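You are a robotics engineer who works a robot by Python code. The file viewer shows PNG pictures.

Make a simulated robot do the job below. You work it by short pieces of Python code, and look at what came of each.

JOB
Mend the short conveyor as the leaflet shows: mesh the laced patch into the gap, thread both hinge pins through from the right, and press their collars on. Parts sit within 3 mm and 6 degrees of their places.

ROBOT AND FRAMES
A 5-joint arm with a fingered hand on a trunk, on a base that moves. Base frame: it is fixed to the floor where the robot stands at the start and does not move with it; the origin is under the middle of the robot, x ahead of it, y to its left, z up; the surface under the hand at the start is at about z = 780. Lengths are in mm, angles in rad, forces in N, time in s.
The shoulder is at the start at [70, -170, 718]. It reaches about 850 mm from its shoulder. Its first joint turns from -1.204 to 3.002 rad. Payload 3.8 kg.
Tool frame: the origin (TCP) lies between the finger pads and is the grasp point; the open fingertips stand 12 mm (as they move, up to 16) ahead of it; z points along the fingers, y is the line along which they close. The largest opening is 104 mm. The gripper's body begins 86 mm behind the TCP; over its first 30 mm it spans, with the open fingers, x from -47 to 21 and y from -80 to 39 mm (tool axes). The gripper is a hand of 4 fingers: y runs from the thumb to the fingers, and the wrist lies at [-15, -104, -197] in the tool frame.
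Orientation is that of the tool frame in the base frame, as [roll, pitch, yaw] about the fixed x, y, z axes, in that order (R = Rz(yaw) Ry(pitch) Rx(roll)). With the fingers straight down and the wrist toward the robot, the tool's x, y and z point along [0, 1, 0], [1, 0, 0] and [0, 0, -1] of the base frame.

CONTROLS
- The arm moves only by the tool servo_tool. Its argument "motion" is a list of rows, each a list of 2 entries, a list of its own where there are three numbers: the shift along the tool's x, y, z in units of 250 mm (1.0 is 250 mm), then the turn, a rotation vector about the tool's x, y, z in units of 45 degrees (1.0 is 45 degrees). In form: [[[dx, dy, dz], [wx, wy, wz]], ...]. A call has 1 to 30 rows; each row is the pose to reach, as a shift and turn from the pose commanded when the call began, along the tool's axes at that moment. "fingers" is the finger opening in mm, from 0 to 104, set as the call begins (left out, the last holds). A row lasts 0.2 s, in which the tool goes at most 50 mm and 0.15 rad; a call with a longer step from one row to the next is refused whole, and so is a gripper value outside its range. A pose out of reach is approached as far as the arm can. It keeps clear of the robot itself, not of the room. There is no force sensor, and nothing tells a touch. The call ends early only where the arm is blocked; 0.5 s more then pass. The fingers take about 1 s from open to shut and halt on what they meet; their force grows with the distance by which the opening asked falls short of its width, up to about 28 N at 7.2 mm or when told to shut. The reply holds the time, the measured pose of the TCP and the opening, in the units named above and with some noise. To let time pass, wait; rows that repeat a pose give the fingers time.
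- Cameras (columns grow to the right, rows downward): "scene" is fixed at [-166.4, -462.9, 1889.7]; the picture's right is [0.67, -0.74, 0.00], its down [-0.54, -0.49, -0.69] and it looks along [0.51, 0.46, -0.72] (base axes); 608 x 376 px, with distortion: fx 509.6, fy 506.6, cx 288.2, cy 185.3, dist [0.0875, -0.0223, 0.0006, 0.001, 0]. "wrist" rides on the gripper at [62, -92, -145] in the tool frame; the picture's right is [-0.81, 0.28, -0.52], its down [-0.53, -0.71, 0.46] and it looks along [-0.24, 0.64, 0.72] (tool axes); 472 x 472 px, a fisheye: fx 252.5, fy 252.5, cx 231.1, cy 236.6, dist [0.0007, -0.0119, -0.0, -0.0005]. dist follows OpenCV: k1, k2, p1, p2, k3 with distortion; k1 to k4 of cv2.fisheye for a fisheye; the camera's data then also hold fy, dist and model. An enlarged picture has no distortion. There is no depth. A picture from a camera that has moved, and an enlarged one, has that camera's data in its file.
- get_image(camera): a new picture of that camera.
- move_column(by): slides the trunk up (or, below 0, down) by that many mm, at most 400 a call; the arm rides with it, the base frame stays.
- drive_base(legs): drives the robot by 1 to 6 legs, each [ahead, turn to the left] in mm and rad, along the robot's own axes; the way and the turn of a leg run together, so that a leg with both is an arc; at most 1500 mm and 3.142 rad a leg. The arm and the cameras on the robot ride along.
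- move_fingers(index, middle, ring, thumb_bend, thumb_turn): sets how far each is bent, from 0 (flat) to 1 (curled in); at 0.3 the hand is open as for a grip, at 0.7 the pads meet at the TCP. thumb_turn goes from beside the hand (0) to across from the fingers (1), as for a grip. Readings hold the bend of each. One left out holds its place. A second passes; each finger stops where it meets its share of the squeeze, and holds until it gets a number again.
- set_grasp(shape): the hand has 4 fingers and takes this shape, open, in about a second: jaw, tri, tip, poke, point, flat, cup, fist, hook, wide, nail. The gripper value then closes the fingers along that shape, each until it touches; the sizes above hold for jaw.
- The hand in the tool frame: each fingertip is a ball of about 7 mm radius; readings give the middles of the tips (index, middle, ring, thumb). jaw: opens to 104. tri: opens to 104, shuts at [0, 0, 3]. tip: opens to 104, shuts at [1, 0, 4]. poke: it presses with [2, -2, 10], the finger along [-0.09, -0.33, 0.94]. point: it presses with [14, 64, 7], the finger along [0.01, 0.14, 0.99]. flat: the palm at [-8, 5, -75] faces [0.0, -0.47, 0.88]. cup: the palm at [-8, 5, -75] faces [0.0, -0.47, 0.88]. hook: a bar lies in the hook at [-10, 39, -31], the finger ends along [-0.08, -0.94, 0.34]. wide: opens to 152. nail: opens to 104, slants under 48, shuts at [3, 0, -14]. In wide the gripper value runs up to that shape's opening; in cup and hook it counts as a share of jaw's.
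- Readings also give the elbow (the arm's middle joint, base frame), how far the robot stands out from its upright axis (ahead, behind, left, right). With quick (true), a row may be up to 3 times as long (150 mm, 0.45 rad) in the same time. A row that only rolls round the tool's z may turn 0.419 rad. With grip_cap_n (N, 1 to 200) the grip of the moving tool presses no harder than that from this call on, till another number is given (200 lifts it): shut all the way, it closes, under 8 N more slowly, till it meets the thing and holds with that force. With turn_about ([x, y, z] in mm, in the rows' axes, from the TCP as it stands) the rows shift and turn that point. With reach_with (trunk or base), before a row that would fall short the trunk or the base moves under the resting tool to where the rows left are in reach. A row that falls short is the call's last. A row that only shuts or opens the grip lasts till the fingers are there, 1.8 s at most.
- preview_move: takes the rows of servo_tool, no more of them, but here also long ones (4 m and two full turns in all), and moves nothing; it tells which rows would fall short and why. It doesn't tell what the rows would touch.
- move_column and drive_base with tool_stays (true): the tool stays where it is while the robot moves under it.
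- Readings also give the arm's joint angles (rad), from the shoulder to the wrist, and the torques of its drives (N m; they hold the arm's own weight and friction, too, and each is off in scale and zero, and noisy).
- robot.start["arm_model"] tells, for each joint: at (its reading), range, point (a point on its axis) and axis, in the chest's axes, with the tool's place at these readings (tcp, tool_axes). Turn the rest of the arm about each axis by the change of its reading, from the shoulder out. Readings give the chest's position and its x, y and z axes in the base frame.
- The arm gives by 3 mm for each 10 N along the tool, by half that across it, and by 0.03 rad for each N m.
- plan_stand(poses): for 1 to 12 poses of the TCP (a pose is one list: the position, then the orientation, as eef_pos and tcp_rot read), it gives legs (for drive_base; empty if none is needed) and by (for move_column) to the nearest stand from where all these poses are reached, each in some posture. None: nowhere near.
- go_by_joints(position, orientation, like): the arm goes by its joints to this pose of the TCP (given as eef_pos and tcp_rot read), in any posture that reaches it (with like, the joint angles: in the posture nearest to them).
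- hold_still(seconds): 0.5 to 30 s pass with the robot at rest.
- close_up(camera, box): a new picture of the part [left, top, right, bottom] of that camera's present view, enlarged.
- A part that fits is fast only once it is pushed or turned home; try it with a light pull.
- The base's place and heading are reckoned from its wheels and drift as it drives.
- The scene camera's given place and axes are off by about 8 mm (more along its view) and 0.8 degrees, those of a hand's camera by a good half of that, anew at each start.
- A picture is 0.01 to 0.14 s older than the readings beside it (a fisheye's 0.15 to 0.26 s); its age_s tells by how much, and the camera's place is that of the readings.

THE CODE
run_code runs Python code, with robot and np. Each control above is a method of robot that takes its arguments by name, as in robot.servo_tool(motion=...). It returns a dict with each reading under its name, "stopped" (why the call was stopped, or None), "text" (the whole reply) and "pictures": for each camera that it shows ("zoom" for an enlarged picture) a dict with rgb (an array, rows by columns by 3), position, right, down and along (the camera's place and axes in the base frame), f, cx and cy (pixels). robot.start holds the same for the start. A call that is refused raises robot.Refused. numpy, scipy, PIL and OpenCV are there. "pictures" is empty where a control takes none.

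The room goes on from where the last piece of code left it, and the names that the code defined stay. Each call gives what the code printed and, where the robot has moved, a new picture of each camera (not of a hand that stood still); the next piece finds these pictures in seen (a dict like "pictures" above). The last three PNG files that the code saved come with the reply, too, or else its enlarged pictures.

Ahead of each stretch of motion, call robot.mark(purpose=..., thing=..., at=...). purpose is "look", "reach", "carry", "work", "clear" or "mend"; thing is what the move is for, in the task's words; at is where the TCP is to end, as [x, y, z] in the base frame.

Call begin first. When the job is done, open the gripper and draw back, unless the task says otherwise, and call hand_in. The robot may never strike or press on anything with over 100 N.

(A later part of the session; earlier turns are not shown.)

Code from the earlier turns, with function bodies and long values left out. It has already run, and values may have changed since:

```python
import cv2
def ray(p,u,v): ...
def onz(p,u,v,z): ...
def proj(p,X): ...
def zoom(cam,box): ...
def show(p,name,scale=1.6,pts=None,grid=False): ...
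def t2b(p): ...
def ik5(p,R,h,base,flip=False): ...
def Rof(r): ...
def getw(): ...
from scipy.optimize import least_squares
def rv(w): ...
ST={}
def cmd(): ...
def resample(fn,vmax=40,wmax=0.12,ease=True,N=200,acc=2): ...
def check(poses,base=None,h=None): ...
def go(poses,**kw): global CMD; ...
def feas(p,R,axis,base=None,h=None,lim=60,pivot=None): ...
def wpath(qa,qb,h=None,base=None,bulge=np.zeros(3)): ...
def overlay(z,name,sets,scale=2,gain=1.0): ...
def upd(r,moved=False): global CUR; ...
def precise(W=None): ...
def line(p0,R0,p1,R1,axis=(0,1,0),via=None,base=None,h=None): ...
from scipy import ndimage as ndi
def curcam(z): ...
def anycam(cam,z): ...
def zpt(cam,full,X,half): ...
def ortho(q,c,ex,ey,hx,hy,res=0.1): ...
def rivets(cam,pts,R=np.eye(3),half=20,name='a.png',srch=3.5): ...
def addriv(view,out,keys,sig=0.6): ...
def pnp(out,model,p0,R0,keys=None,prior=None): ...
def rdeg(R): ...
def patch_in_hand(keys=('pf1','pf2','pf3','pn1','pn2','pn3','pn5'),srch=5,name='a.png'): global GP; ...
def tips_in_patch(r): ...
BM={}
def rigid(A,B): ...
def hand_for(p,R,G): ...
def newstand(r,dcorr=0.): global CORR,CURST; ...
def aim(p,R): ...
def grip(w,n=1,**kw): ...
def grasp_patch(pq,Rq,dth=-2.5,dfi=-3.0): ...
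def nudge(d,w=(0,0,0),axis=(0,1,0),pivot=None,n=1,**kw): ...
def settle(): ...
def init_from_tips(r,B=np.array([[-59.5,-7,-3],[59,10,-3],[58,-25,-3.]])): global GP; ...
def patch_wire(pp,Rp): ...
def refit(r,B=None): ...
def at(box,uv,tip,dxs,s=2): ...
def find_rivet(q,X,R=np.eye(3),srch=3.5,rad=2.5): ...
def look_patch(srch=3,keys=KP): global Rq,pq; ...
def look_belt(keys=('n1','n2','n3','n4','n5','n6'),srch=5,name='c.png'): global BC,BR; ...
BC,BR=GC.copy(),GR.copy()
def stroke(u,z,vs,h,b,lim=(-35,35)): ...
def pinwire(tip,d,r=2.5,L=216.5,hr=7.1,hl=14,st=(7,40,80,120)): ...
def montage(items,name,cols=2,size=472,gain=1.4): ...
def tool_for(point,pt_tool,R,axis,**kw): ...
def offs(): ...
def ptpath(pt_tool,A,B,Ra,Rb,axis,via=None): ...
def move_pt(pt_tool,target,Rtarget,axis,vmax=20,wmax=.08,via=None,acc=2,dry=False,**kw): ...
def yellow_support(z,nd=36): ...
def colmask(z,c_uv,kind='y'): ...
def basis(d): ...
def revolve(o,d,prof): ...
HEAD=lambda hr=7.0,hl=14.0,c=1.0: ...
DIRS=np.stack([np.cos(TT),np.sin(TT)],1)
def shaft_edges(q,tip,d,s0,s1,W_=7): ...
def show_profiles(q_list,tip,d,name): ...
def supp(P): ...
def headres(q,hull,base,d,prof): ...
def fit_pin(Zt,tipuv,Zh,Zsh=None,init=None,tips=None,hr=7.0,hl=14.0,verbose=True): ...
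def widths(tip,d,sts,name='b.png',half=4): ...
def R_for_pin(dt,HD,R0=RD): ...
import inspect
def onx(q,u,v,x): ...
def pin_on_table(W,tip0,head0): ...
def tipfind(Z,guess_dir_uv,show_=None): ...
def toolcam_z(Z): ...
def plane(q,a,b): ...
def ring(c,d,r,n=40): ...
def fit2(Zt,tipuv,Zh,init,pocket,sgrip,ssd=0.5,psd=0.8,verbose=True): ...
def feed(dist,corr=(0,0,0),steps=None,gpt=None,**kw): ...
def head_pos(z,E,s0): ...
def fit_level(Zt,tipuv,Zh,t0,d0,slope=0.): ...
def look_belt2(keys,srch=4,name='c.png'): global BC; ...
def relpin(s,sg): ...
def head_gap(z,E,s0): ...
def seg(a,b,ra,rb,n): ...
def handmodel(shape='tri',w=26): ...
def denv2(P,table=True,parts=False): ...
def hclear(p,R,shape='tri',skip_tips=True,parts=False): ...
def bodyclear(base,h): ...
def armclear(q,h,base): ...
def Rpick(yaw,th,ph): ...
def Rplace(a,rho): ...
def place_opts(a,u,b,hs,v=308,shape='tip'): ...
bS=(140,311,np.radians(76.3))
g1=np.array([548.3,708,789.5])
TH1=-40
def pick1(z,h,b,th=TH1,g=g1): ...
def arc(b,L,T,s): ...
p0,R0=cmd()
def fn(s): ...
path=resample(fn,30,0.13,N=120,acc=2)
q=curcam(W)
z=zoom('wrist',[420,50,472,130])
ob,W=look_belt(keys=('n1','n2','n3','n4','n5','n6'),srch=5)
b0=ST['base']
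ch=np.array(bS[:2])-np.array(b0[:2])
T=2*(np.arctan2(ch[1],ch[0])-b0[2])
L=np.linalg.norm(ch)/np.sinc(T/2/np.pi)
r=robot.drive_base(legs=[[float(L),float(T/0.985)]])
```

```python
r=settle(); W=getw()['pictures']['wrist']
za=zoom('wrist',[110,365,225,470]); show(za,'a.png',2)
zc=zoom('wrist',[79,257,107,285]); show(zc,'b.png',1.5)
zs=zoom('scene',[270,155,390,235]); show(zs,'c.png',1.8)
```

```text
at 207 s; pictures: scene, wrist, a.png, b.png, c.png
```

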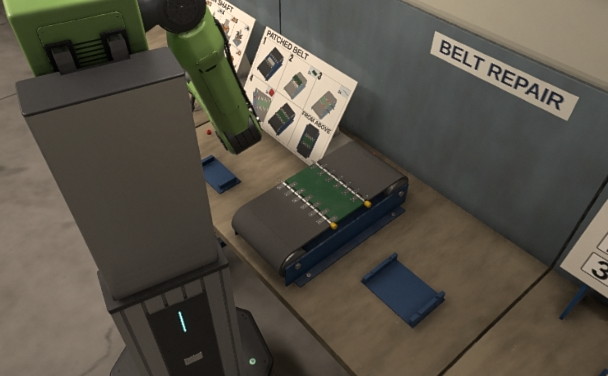

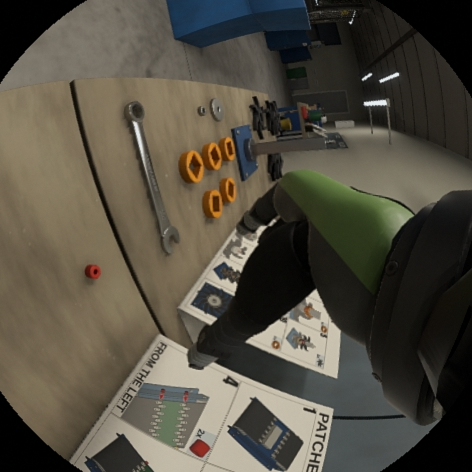

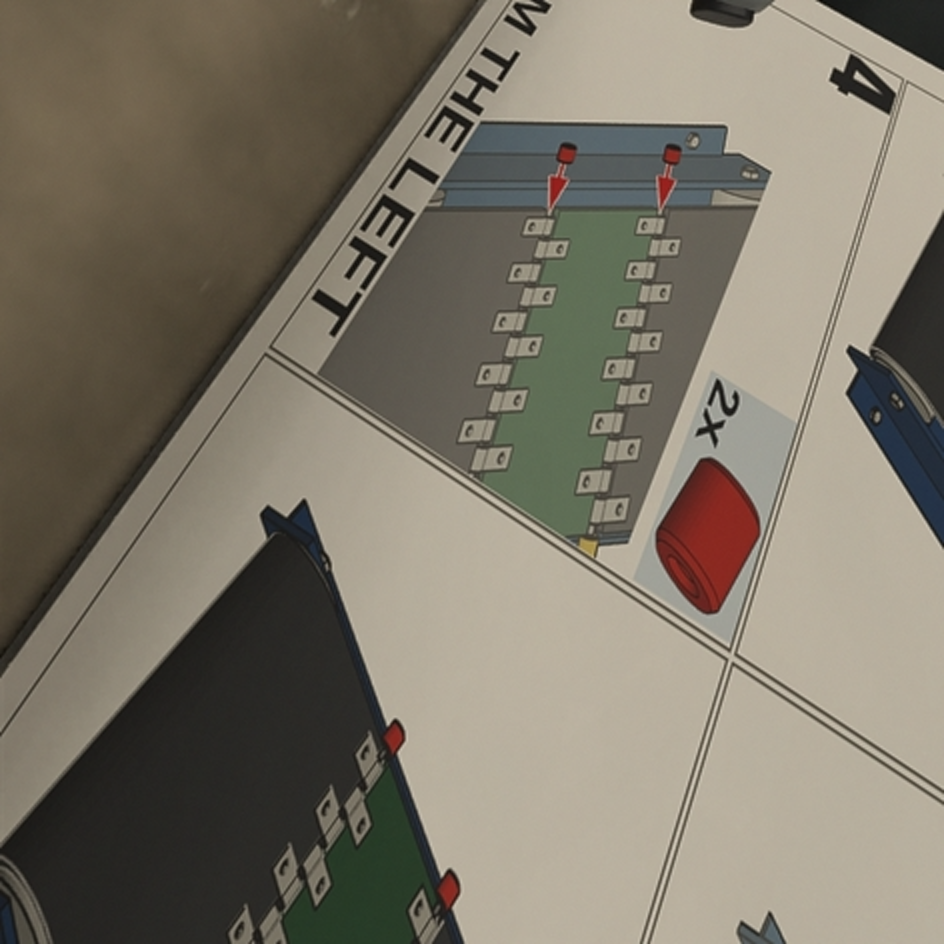

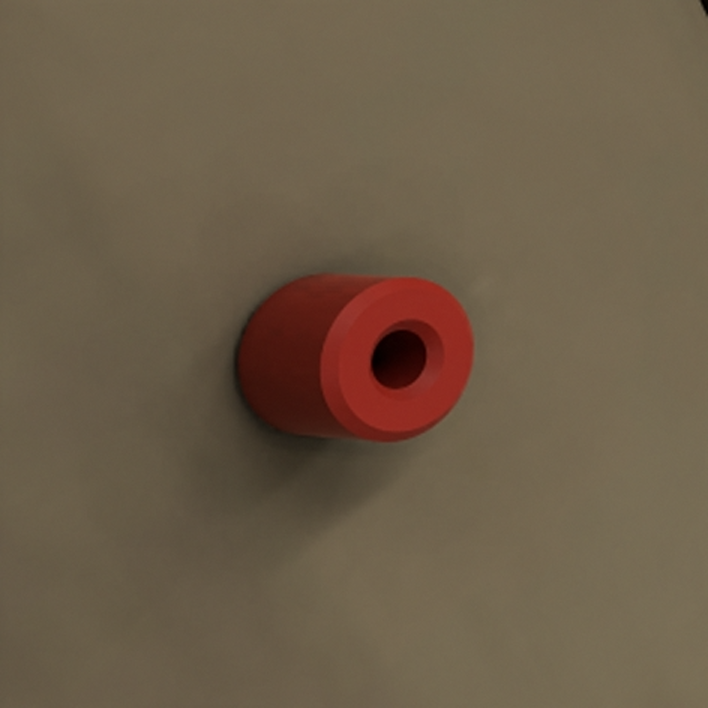

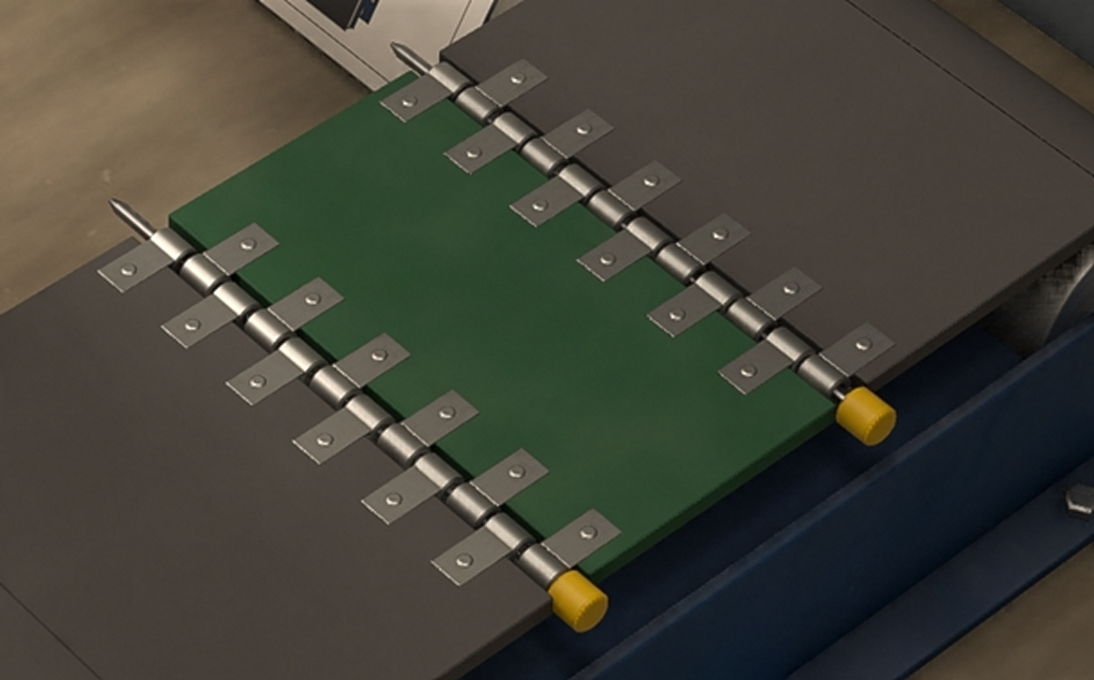

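```python
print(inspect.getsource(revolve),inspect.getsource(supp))
COL=lambda r=7.5,l=12.,c=1.2:[(0,r-c),(-c,r),(-l+c,r),(-l,r-c)]
qc=curcam(zc); hull=colmask(qc,np.array([236,238.]),'r')
def f(x): return headres(qc,hull,np.array([x[0],x[1],780.5+x[3]]),np.array([0,0,1.]),COL(x[2],x[3],x[4]))
s=least_squares(f,[548,708,7.5,12,1.2]); print(s.x,np.abs(s.fun).max())
print(onz(qc,408/1.5,359/1.5,780.5+s.x[3]))
overlay(zc,'b.png',[(qc,revolve(np.array([s.x[0],s.x[1],780.5+s.x[3]]),np.array([0,0,1.]),COL(*s.x[2:])+[(0,3.5),(-1,2.5)]),(0,255,0))],gain=1.5)
```

```text
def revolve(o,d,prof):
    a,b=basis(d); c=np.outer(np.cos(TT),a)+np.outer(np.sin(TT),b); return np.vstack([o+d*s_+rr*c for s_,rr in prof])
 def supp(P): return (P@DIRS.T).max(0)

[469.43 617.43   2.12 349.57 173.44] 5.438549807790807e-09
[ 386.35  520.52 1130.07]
at 207 s; pictures: b.png
```

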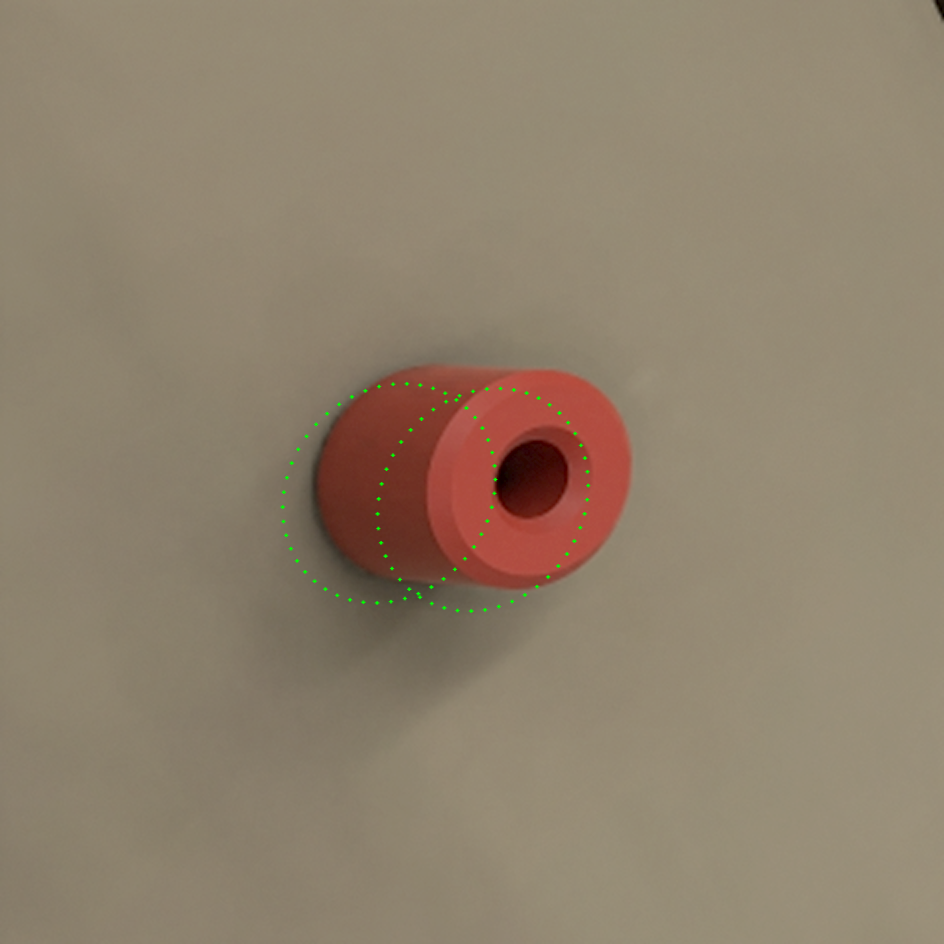

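```python
def outres(q,hull,o,d,prof,sc): return (supp(proj(q,revolve(o,d,prof)))-supp(hull))*sc
c0=onz(qc,408/1.5,359/1.5,792.5); sc=np.linalg.norm((c0-qc['position'])@qc['along'])/qc['f']
def f(x): return np.append(outres(qc,hull,np.array([x[0],x[1],780.5+x[3]]),np.array([0,0,1.]),COL(x[2],x[3],x[4]),sc),(x[4]-1.2)*.3)
s=least_squares(f,[c0[0],c0[1],7.5,12,1.2]); print(c0,s.x,np.abs(s.fun).max())
overlay(zc,'b.png',[(qc,revolve(np.array([s.x[0],s.x[1],780.5+s.x[3]]),np.array([0,0,1.]),COL(*s.x[2:])+[(0,3.6),(-1,2.6)]),(0,255,0))],gain=1.5)
```

```text
[548.85 711.4  792.5 ] [548.02 711.4    6.87  13.68   1.2 ] 2.1992079046157333
at 207 s; pictures: b.png
```

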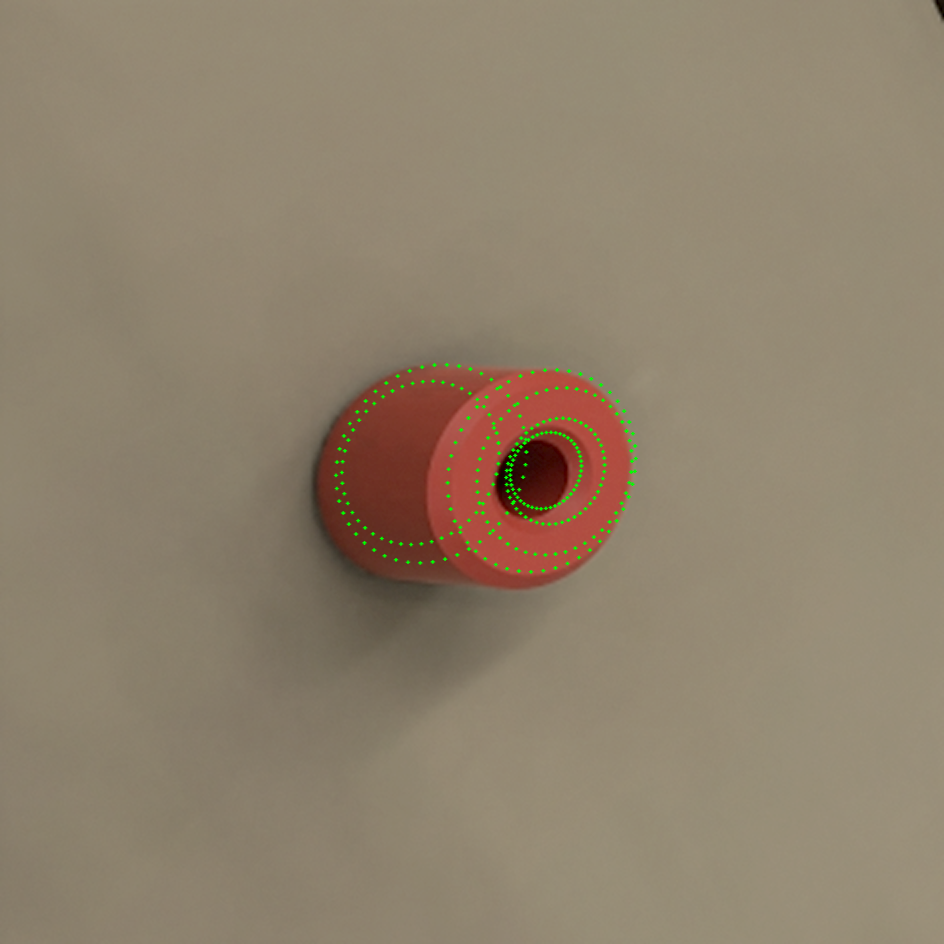

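```python
def redhull(z,thr=0.3,c_uv=None):
    im=ndi.gaussian_filter(z['rgb'].astype(float),(0.7,0.7,0)); im=cv2.resize(im,None,fx=3,fy=3,interpolation=cv2.INTER_CUBIC)
    y=(im[...,0]-im[...,1])/(im[...,0]+im[...,1]+8); m=y>thr; lab,n=ndi.label(m); sz=ndi.sum(m,lab,range(1,n+1))
    keep=np.isin(lab,1+np.where(sz>0.1*sz.max())[0]); pts=np.argwhere(keep)[:,::-1].astype(np.float32)
    return (cv2.convexHull(pts)[:,0]+.5)/3-.5
hull=redhull(zc,0.26)
def f(x): return np.append(outres(qc,hull,np.array([x[0],x[1],780.5+x[3]]),np.array([0,0,1.]),COL(x[2],x[3],x[4]),sc),(x[4]-1.2)*.3)
s=least_squares(f,[c0[0],c0[1],7.5,12,1.2]); print(c0,s.x,np.abs(s.fun).max())
overlay(zc,'b.png',[(qc,revolve(np.array([s.x[0],s.x[1],780.5+s.x[3]]),np.array([0,0,1.]),COL(*s.x[2:])+[(0,3.6),(-1,2.6)]),(0,255,0))],gain=1.5)
```

```text
[548.85 711.4  792.5 ] [548.08 710.51   7.42  13.55   1.2 ] 0.08769353932547089
at 207 s; pictures: b.png
```

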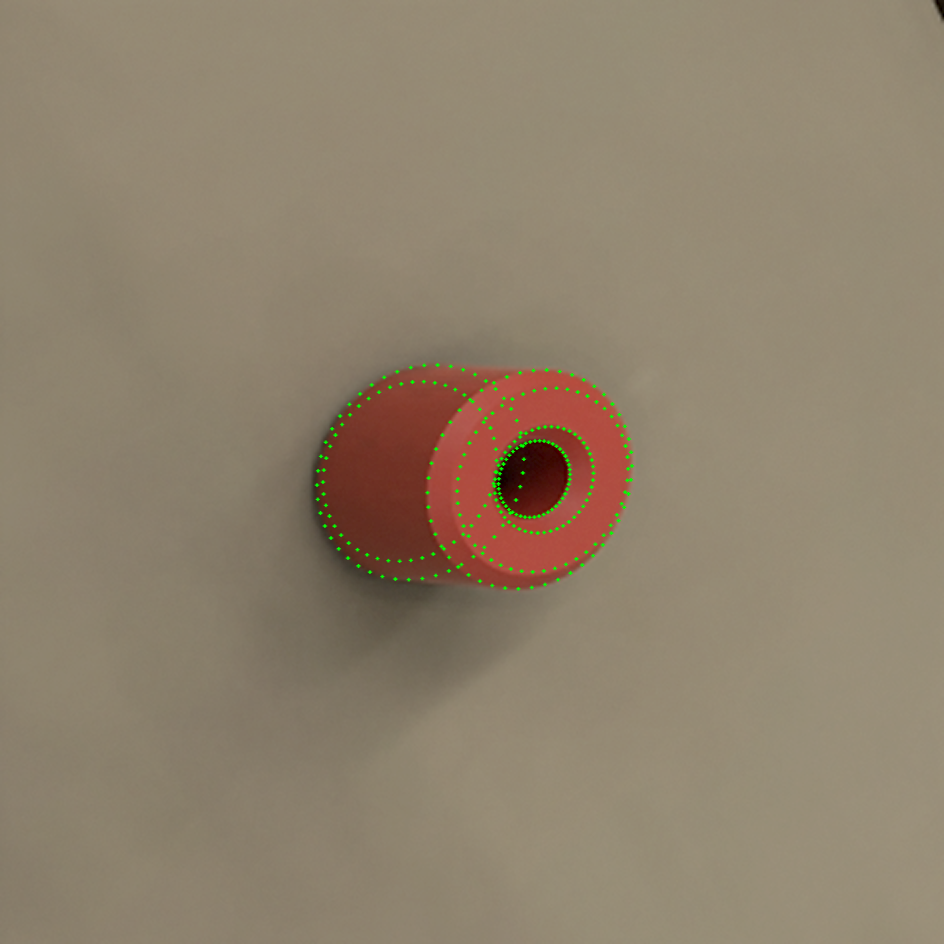

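```python
CL=13.5; CR=7.45
g1=np.array([548.1,710.5,789.3]); PT=np.array([0.8,0,3.6])
t,q=pick1(g1[2]+24,ST['h'],ST['base'],g=g1); Rt=Rpick(np.degrees(t),TH1,0); print(np.degrees(t),q)
path=move_pt(PT,g1+[0,0,24],Rt,(0,0,1),vmax=32,wmax=.08,acc=2,dry=True)
r=go(path,fingers=30); r=settle(); print(r['fingertips'])
W=getw()['pictures']['wrist']; zc=zpt('wrist',W,g1,18); z2=zoom('wrist',[160,215,280,335])
def fit_upright(z,c0,thr=0.26,free_z=False):
    q=curcam(z); hull=redhull(z,thr); sc=np.linalg.norm((c0-q['position'])@q['along'])/q['f']; x=np.array([c0[0],c0[1],780.5+CL]); w=1.
    def f(x,w): return np.append(w*outres(q,hull,x,np.array([0,0,1.]),COL(CR,CL),sc)/0.15,(x[2]-780.5-CL)/(5 if free_z else 0.3))
    for it in range(5):
        x=least_squares(f,x,args=(w,)).x; hr=f(x,1.)[:-1]; w=np.where(hr>0,1/(1+(hr/(1.5 if it else 4))**2),1.)
    print('top centre',x,'used',int((w>.5).sum()),'rms',np.sqrt(np.mean((hr*w)**2))*.15); return x
x=fit_upright(zc,g1,free_z=True); x=fit_upright(zc,g1)
montage([(zc,[(curcam(zc),revolve(x,np.array([0,0,1.]),COL(CR,CL)),(0,255,0))]),(z2,[])],'m.png')
```

```text
108.64598059336247 [-0.04  0.19  1.16 -0.23 -0.71]
rows 7 max res 0.0000 min margin 0.59 min clear 86
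end tilt [-27.55 -37.36 103.96]
t 208.7 at [543.77 710.35 815.4 ] err [-2.56  4.63 -0.28] rot err [ 0.55  0.27 -0.12] gap 31.6
[[0.3, 21.4, 3.9], [-7.4, -4.1, -46.8], [-24.4, -6.6, -55.9], [-0.6, -22.8, 2.9]]
top centre [547.83 709.43 794.62] used 47 rms 0.049219920628471206
top centre [548.12 709.79 794.34] used 47 rms 0.05680942687657811
at 209 s; pictures: scene, wrist, m.png
```

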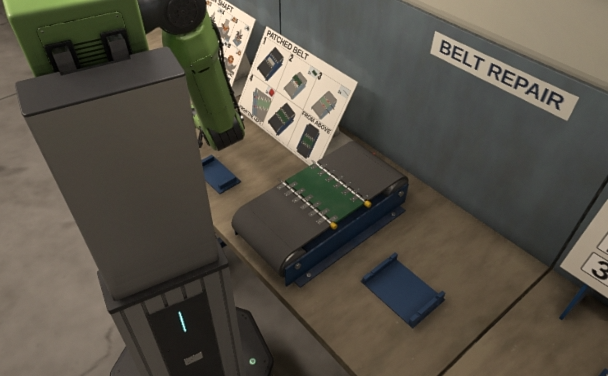

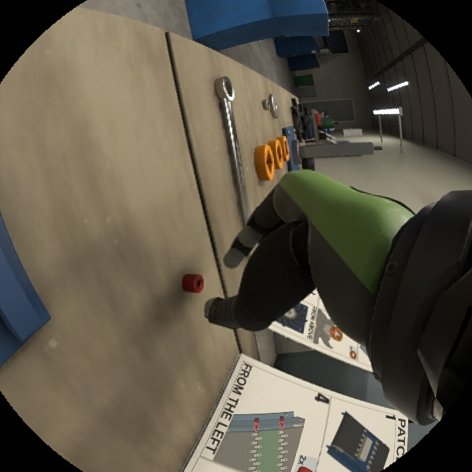

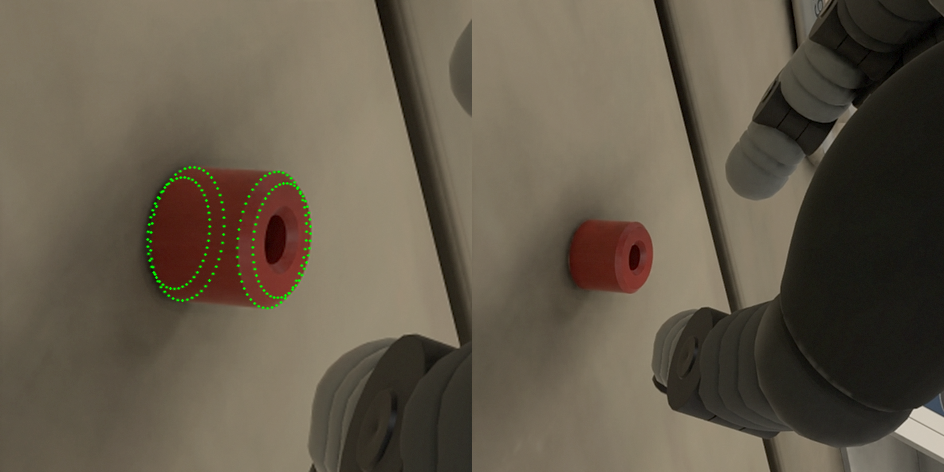

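```python
PT=np.array([0.4,-0.4,3.5]); g1=np.array([548.0,709.6,790.3])
pe,Re=precise()
r=move_pt(PT,g1,Re,(0,0,1),vmax=10,acc=1); r=settle(); print(r['fingertips'])
W=getw()['pictures']['wrist']; zc=zpt('wrist',W,g1,18); z2=zoom('wrist',[185,235,265,315])
x=fit_upright(zc,g1,free_z=True); x=fit_upright(zc,g1); pe,Re=precise(W); print('pinch point',pe+Re@PT, 'collar at pinch height, tool',Re.T@(x-[0,0,4.2]-pe))
montage([(zc,[(curcam(zc),revolve(x,np.array([0,0,1.]),COL(CR,CL)),(0,255,0))]),(z2,[])],'m.png')
```

```text
rows 4 max res 0.0000 min margin 0.58 min clear 61
end tilt [-27.58 -37.33 103.86]
t 210.2 at [545.98 708.92 792.6 ] err [-2.75  3.83  1.95] rot err [0.82 0.18 0.06] gap 30.0
[[0.3, 21.4, 3.9], [-7.4, -4.1, -46.8], [-24.4, -6.6, -55.9], [-1.3, -23.1, 3.6]]
top centre [547.78 710.2  793.6 ] used 46 rms 0.0597637058045985
top centre [547.58 709.94 793.75] used 44 rms 0.058391506523744724
pinch point [548.16 709.71 789.46] collar at pinch height, tool [0.71 0.   3.13]
at 211 s; pictures: scene, wrist, m.png
```

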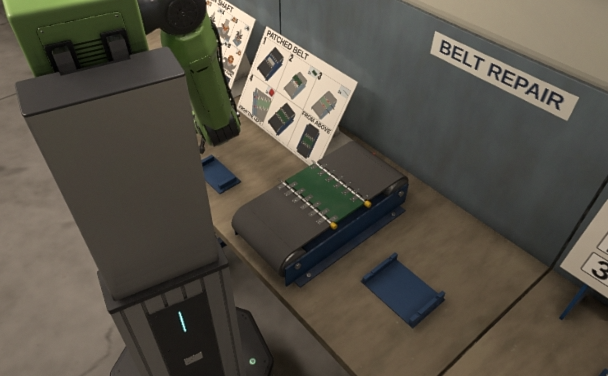

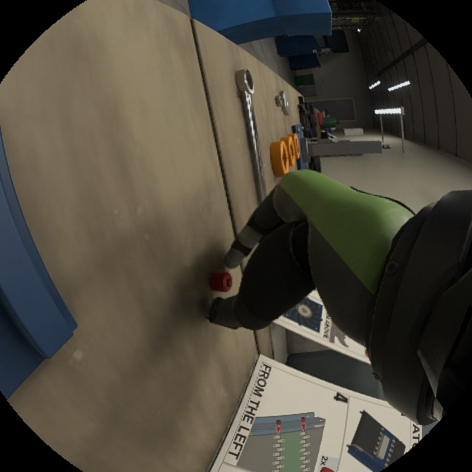

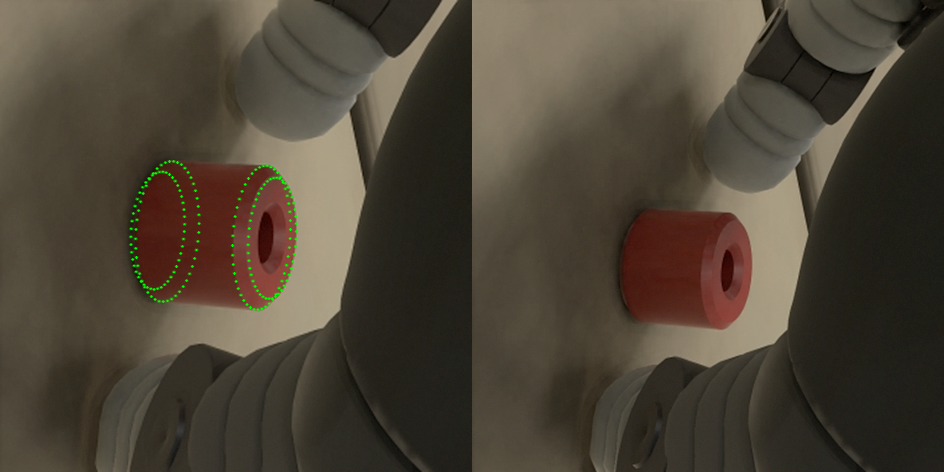

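```python
a_up=Re.T@[0,0,1.]; c_top=Re.T@(x-pe)
r=grip(0,grip_cap_n=6)
robot.mark(purpose='carry',thing='collar',at=[float(v) for v in t2b([521,318,888])])
r=robot.move_column(by=25); upd(r); print(ST['h'],r['stopped']); r=settle(); print(r['fingertips'],r['finger_gap'])
zc=zoom('wrist',[203,263,239,299]); z2=zoom('wrist',[185,235,265,315])
def fit_held(z,c0,a0,thr=0.26,asd=0.15,verbose=True):
    """collar in the tool frame: top centre and up axis"""
    q=toolcam_z(z); hull=redhull(z,thr); sc=np.linalg.norm((c0-q['position'])@q['along'])/q['f']; x=np.zeros(5); w=1.; a,b=basis(a0)
    def un(x): d=a0+a*x[3]*.05+b*x[4]*.05; return c0+x[:3],d/np.linalg.norm(d)
    def f(x,w): c,d=un(x); return np.concatenate([w*outres(q,hull,c,d,COL(CR,CL),sc)/0.15,x[:3]/3,x[3:]*.05/asd])
    for it in range(7):
        s=least_squares(f,x,args=(w,)); x=s.x; hr=f(x,1.)[:-5]; w=np.where(hr>0,1/(1+(hr/(1.2 if it else 4))**2),1.)
    c,d=un(x); C=np.sqrt(np.diag(np.linalg.inv(s.jac.T@s.jac)))
    if verbose: print('top',c,'axis',np.round(d,3),'turned deg',np.degrees(np.arccos(min(1,d@a0))).round(1),'used',int((w>.5).sum()),'rms',(np.sqrt(np.mean((hr*w)**2))*.15).round(3),'sd',C[:3],np.degrees(C[3:]*.05))
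    return c,d
print(c_top,a_up); CG=fit_held(zc,c_top,a_up)
montage([(zc,[(toolcam_z(zc),revolve(*CG,COL(CR,CL)+[(0,3.6)]),(0,255,0))]),(z2,[])],'m.png')
```

```text
t 211.8 gap 7.9 tip [[1.2, 12.3, 5.1], [-8.3, -3.7, -47.6], [-24.4, -6.6, -55.9], [-0.5, -13.5, 3.6]] [0.65, 0.94, 0.96, 0.66, 1.0] None
1482.4 None
[[1.2, 11.4, 4.2], [-8.0, -2.9, -53.5], [-24.8, -5.9, -61.8], [-0.5, -13.5, 3.6]] 6.8
[-2.    0.01 -0.09] [-0.64  0.   -0.77]
top [ 1.33  1.16 -1.26] axis [-0.36  0.08 -0.93] turned deg 19.2 used 18 rms 0.056 sd [0.35 0.46 0.7 ] [2.97 2.98]
at 213 s; pictures: scene, wrist, m.png
```

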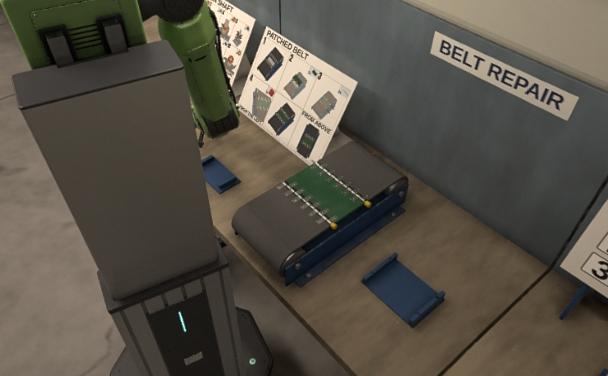

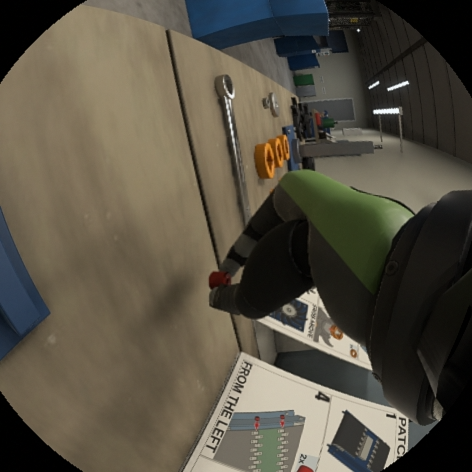

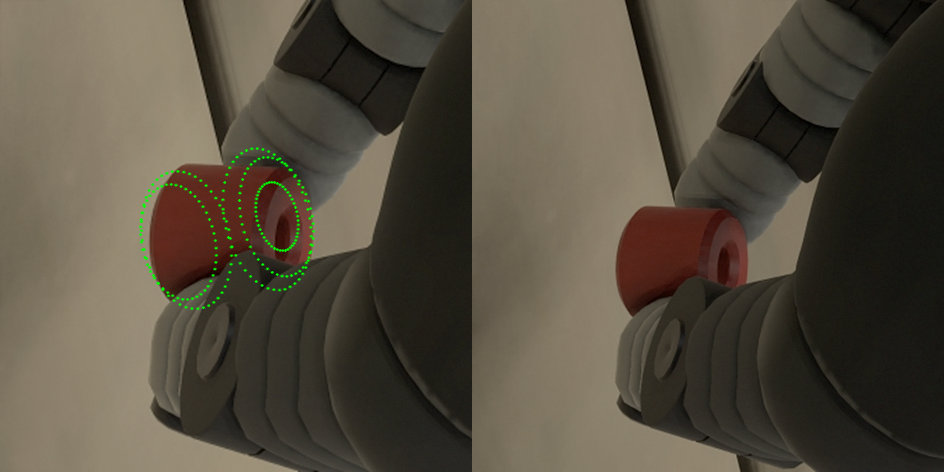

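```python
zc=zoom('wrist',[206,266,234,294])
def fit_held(z,c0,a0,pts=(),thr=0.26,asd=0.3,dirmask=None,verbose=True):
    """collar in the tool frame: top centre and up axis; pts: (u,v,s,r) on circles of the collar"""
    q=toolcam_z(z); hull=redhull(z,thr); sc=np.linalg.norm((c0-q['position'])@q['along'])/q['f']; x=np.zeros(5); a,b=basis(a0)
    m=(DIRS[:,1]<0.3) if dirmask is None else dirmask
    def un(x): d=a0+a*x[3]*.05+b*x[4]*.05; return c0+x[:3],d/np.linalg.norm(d)
    def f(x):
        c,d=un(x); o=[outres(q,hull,c,d,COL(CR,CL),sc)[m]/0.15,x[:3]/3,x[3:]*.05/asd]
        for u,v,s_,r_ in pts:
            P=proj(q,ring(c+d*s_,d,r_,360)); o.append([np.min(np.linalg.norm(P-[u,v],axis=1))*sc/0.1])
        return np.concatenate(o)
    s=least_squares(f,x,loss='soft_l1',diff_step=None,x_scale=1.0); x=s.x
    c,d=un(x); C=np.sqrt(np.diag(np.linalg.inv(s.jac.T@s.jac)))
    if verbose: print('top',c,'axis',np.round(d,3),'turned deg',np.degrees(np.arccos(min(1,d@a0))).round(1),'cost',round(s.cost,1),'sd',C[:3],np.degrees(C[3:]*.05))
    return c,d
CG=fit_held(zc,c_top,a_up)
overlay(zc,'a.png',[(toolcam_z(zc),revolve(*CG,COL(CR,CL)+[(0,3.6),(-1,2.6)]),(0,255,0))],gain=1.8)
```

```text
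top [-1.96  1.07  0.85] axis [-0.67  0.06 -0.74] turned deg 4.0 cost 1.1 sd [0.44 1.03 1.57] [1.45 1.97]
at 213 s; pictures: a.png
```

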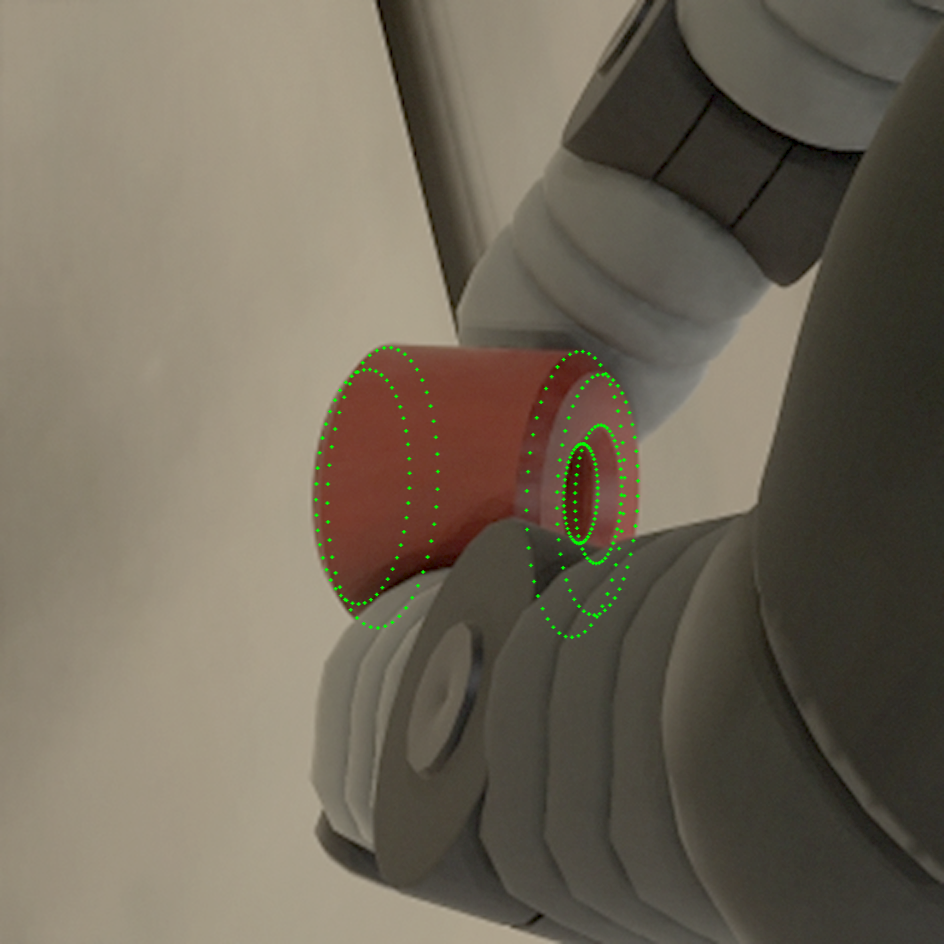

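```python
def fit_held(z,c0,a0,pts=(),thr=0.26,asd=0.3,dirmask=None,yc=-0.5,ysd=0.6,verbose=True):
    q=toolcam_z(z); hull=redhull(z,thr); sc=np.linalg.norm((c0-q['position'])@q['along'])/q['f']; x=np.zeros(5); a,b=basis(a0)
    m=(DIRS[:,1]<0.3) if dirmask is None else dirmask
    def un(x): d=a0+a*x[3]*.05+b*x[4]*.05; return c0+x[:3],d/np.linalg.norm(d)
    def f(x):
        c,d=un(x); o=[outres(q,hull,c,d,COL(CR,CL),sc)[m]/0.2,x[:3]/3,x[3:]*.05/asd,[((c-d*4.5)[1]-yc)/ysd]]
        for u,v,s_,r_ in pts:
            P=proj(q,ring(c+d*s_,d,r_,720)); o.append([np.min(np.linalg.norm(P-[u,v],axis=1))*sc/0.1])
        return np.concatenate(o)
    s=least_squares(f,x,loss='soft_l1',diff_step=None); x=s.x
    c,d=un(x); C=np.sqrt(np.diag(np.linalg.inv(s.jac.T@s.jac)))
    if verbose: print('top',c,'axis',np.round(d,3),'turned deg',np.degrees(np.arccos(min(1,d@a0))).round(1),'cost',round(s.cost,1),'sd',C[:3],np.degrees(C[3:]*.05))
    return c,d
CG=fit_held(zc,c_top,a_up,pts=[(271,240,0,6.25),(258.5,240,-1.2,7.45),(308,245,0,3.6),(296,212.5,0,3.6)])
overlay(zc,'a.png',[(toolcam_z(zc),revolve(*CG,COL(CR,CL)+[(0,3.6),(-1,2.6)]),(0,255,0))],gain=1.8)
LEAD=CG[0]-CG[1]*CL; print('leading face centre',LEAD)
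o=place_opts(CG[1],521,ST['base'],[ST['h']],v=325); print(np.round(o,2))
o=place_opts(CG[1],521,ST['base'],[ST['h']],v=295); print(np.round(o,2))
print(ST['q'])
```

```text
top [-2.11  1.57  1.79] axis [-0.64  0.03 -0.77] turned deg 1.5 cost 7.3 sd [0.35 0.63 0.96] [0.74 0.64]
leading face centre [ 6.55  1.18 12.13]
[[1482.4   118.97    0.21   47.37   -0.34    0.3     1.55   -1.8    -1.09]]
[[1482.4   117.33    0.25   22.7    -0.42    0.32    1.59   -1.76   -1.05]]
[ 0.02  0.18  1.   -0.12 -0.72]
at 213 s; pictures: a.png
```

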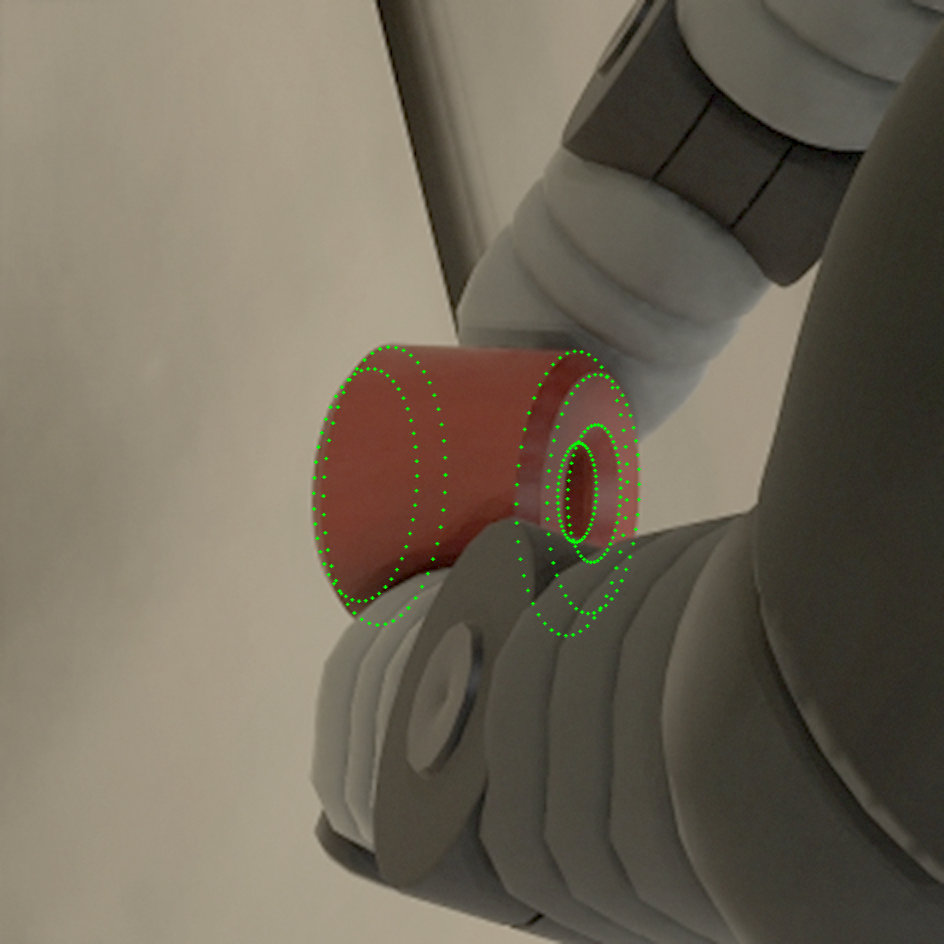

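```python
BC=np.array([581.2,188.2,888.0]); HD=BR[:,1].copy()
tipN=BC+BR@[-60,120.8,-0.5]; print(tipN)
def Rplace2(a,rho): return rv(np.cross([0,1,0],HD))@Rplace(a,rho)
def place_pose(P,pt,a,rho0):
    R=Rplace2(a,np.radians(rho0)); return feas(np.array(P)-R@pt,R,HD,pivot=P)
f=place_pose(tipN+HD*16,LEAD,CG[1],118); qP=f[3]; print(qP,np.degrees(f[2]))
p0,R0=cmd(); qa,_=ik5(p0,R0,ST['h'],ST['base'])
for bz in (0,25,45):
    path=resample(wpath(qa,qP,bulge=np.array([0,0,bz*1.])),38,0.13,N=120,acc=2); check(path)
    print([tuple(np.round(p).astype(int).tolist())+(round(hclear(p,R,'tip')),) for p,R in path])
```

```text
[521.91 309.35 887.69]
[-0.31  0.3   1.53 -1.82 -1.09] 1.1063853762680413
rows 15 max res 0.0002 min margin 0.19 min clear 79
[(549, 698, 813, 31), (549, 682, 807, 23), (548, 654, 800, 11), (547, 625, 794, 2), (546, 596, 792, -4), (544, 565, 792, -7), (542, 534, 795, -8), (540, 504, 801, -7), (537, 473, 810, -6), (534, 443, 821, -8), (531, 414, 835, 2), (528, 387, 852, 21), (524, 361, 871, 50), (522, 345, 885, 36), (521, 339, 891, 31)]
rows 15 max res 0.0002 min margin 0.19 min clear 91
[(549, 698, 817, 35), (550, 681, 818, 34), (550, 653, 819, 31), (551, 624, 820, 27), (550, 595, 821, 24), (550, 564, 822, 14), (548, 533, 825, 12), (546, 503, 830, 11), (543, 472, 836, 11), (540, 442, 844, 14), (536, 413, 854, 20), (531, 386, 865, 33), (526, 360, 878, 52), (522, 345, 887, 36), (521, 339, 891, 31)]
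rows 15 max res 0.0002 min margin 0.19 min clear 95
[(549, 698, 822, 40), (551, 682, 832, 47), (553, 654, 840, 51), (554, 625, 843, 50), (554, 595, 846, 43), (554, 565, 847, 36), (553, 534, 849, 33), (551, 503, 851, 31), (548, 472, 855, 29), (544, 442, 860, 29), (539, 413, 865, 31), (534, 386, 873, 40), (527, 360, 882, 52), (523, 345, 888, 36), (521, 339, 891, 31)]
at 213 s; pictures: none, as the robot has not moved
```

```python
path=resample(wpath(qa,qP,bulge=np.array([0,0,55.])),38,0.13,N=120,acc=2); check(path); print(min(hclear(p,R,'tip') for p,R in path))
robot.mark(purpose='carry',thing='collar',at=[float(v) for v in t2b(path[-1][0])])
r=go(path); r=settle(); print(r['fingertips'],r['finger_gap'])
W=getw()['pictures']['wrist']; q=curcam(W)
overlay(W,'w.png',[(q,[tipN]+[BC+BR@BM[k] for k in BM],(255,0,255))],gain=1.4)
zc=zoom('wrist',[206,266,234,294]); z2=zoom('wrist',[160,240,240,320])
montage([(zc,[(toolcam_z(zc),revolve(*CG,COL(CR,CL)+[(0,3.6)]),(0,255,0))]),(z2,[])],'m.png',gain=1.7)
```

```text
rows 15 max res 0.0002 min margin 0.19 min clear 95
30.75102848068593
t 216.7 at [520.32 340.56 888.  ] err [-0.31  1.81 -2.54] rot err [ 0.5  -0.15 -0.15] gap 4.8
[[1.2, 12.3, 5.2], [-8.0, -2.9, -53.5], [-25.1, -5.9, -61.7], [-0.5, -13.5, 3.6]] 4.8
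at 217 s; pictures: scene, wrist, w.png, m.png
```

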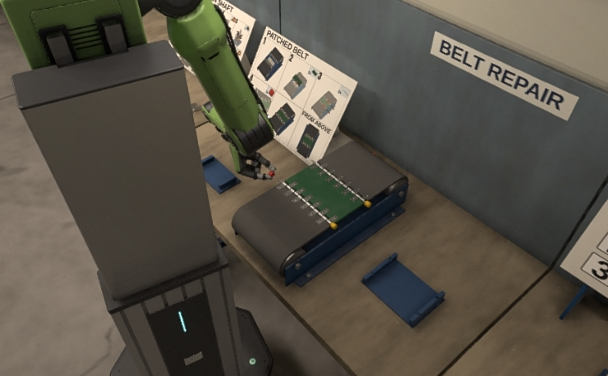

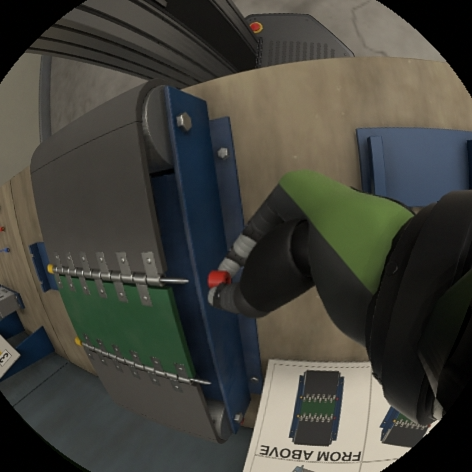

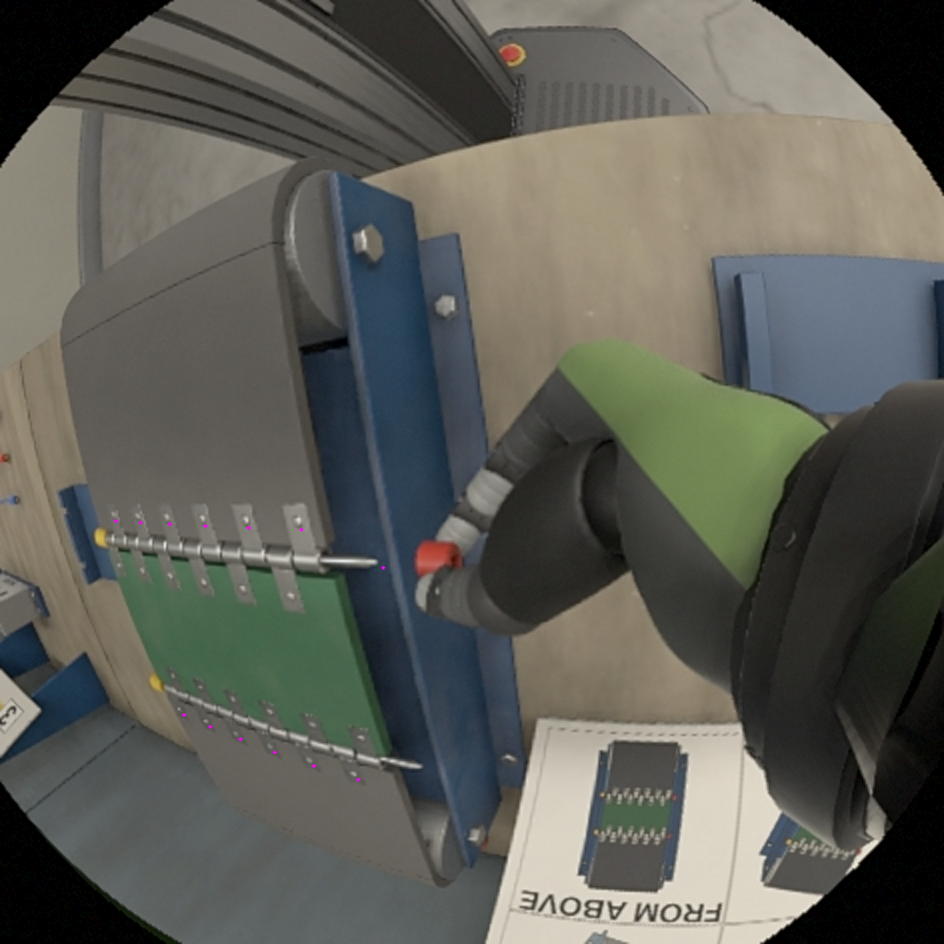

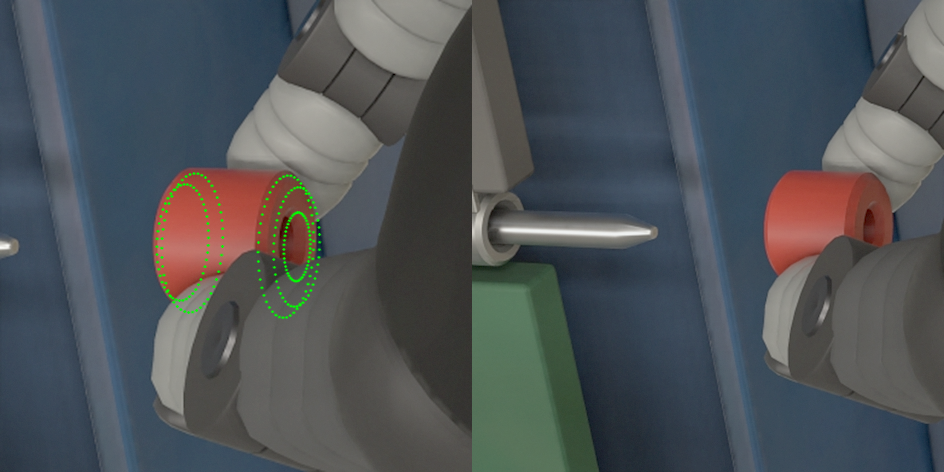

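```python
ob,W=look_belt(keys=('n1','n2','n3','n4','n5','f1','f2','f3'),srch=6); HD=BR[:,1].copy(); print(BC,rdeg(BR))
Zt=zoom('wrist',[172,268,200,296]); zl=zoom('wrist',[292,385,348,441])
Sf=robot.get_image(camera='scene')['pictures']['scene']; Zs=zpt('scene',Sf,tipN+HD*12,13)
montage([(Zt,[]),(zc,[])],'m.png',gain=1.7); show(Zs,'s.png',1.6); show(zl,'l.png',2)
```

```text
pnp res [0.07 0.06 0.03 0.06 0.02 0.02 0.06 0.03]
[578.65 186.73 887.9 ] [-0.04  0.   -0.51]
at 217 s; pictures: m.png, s.png, l.png
```

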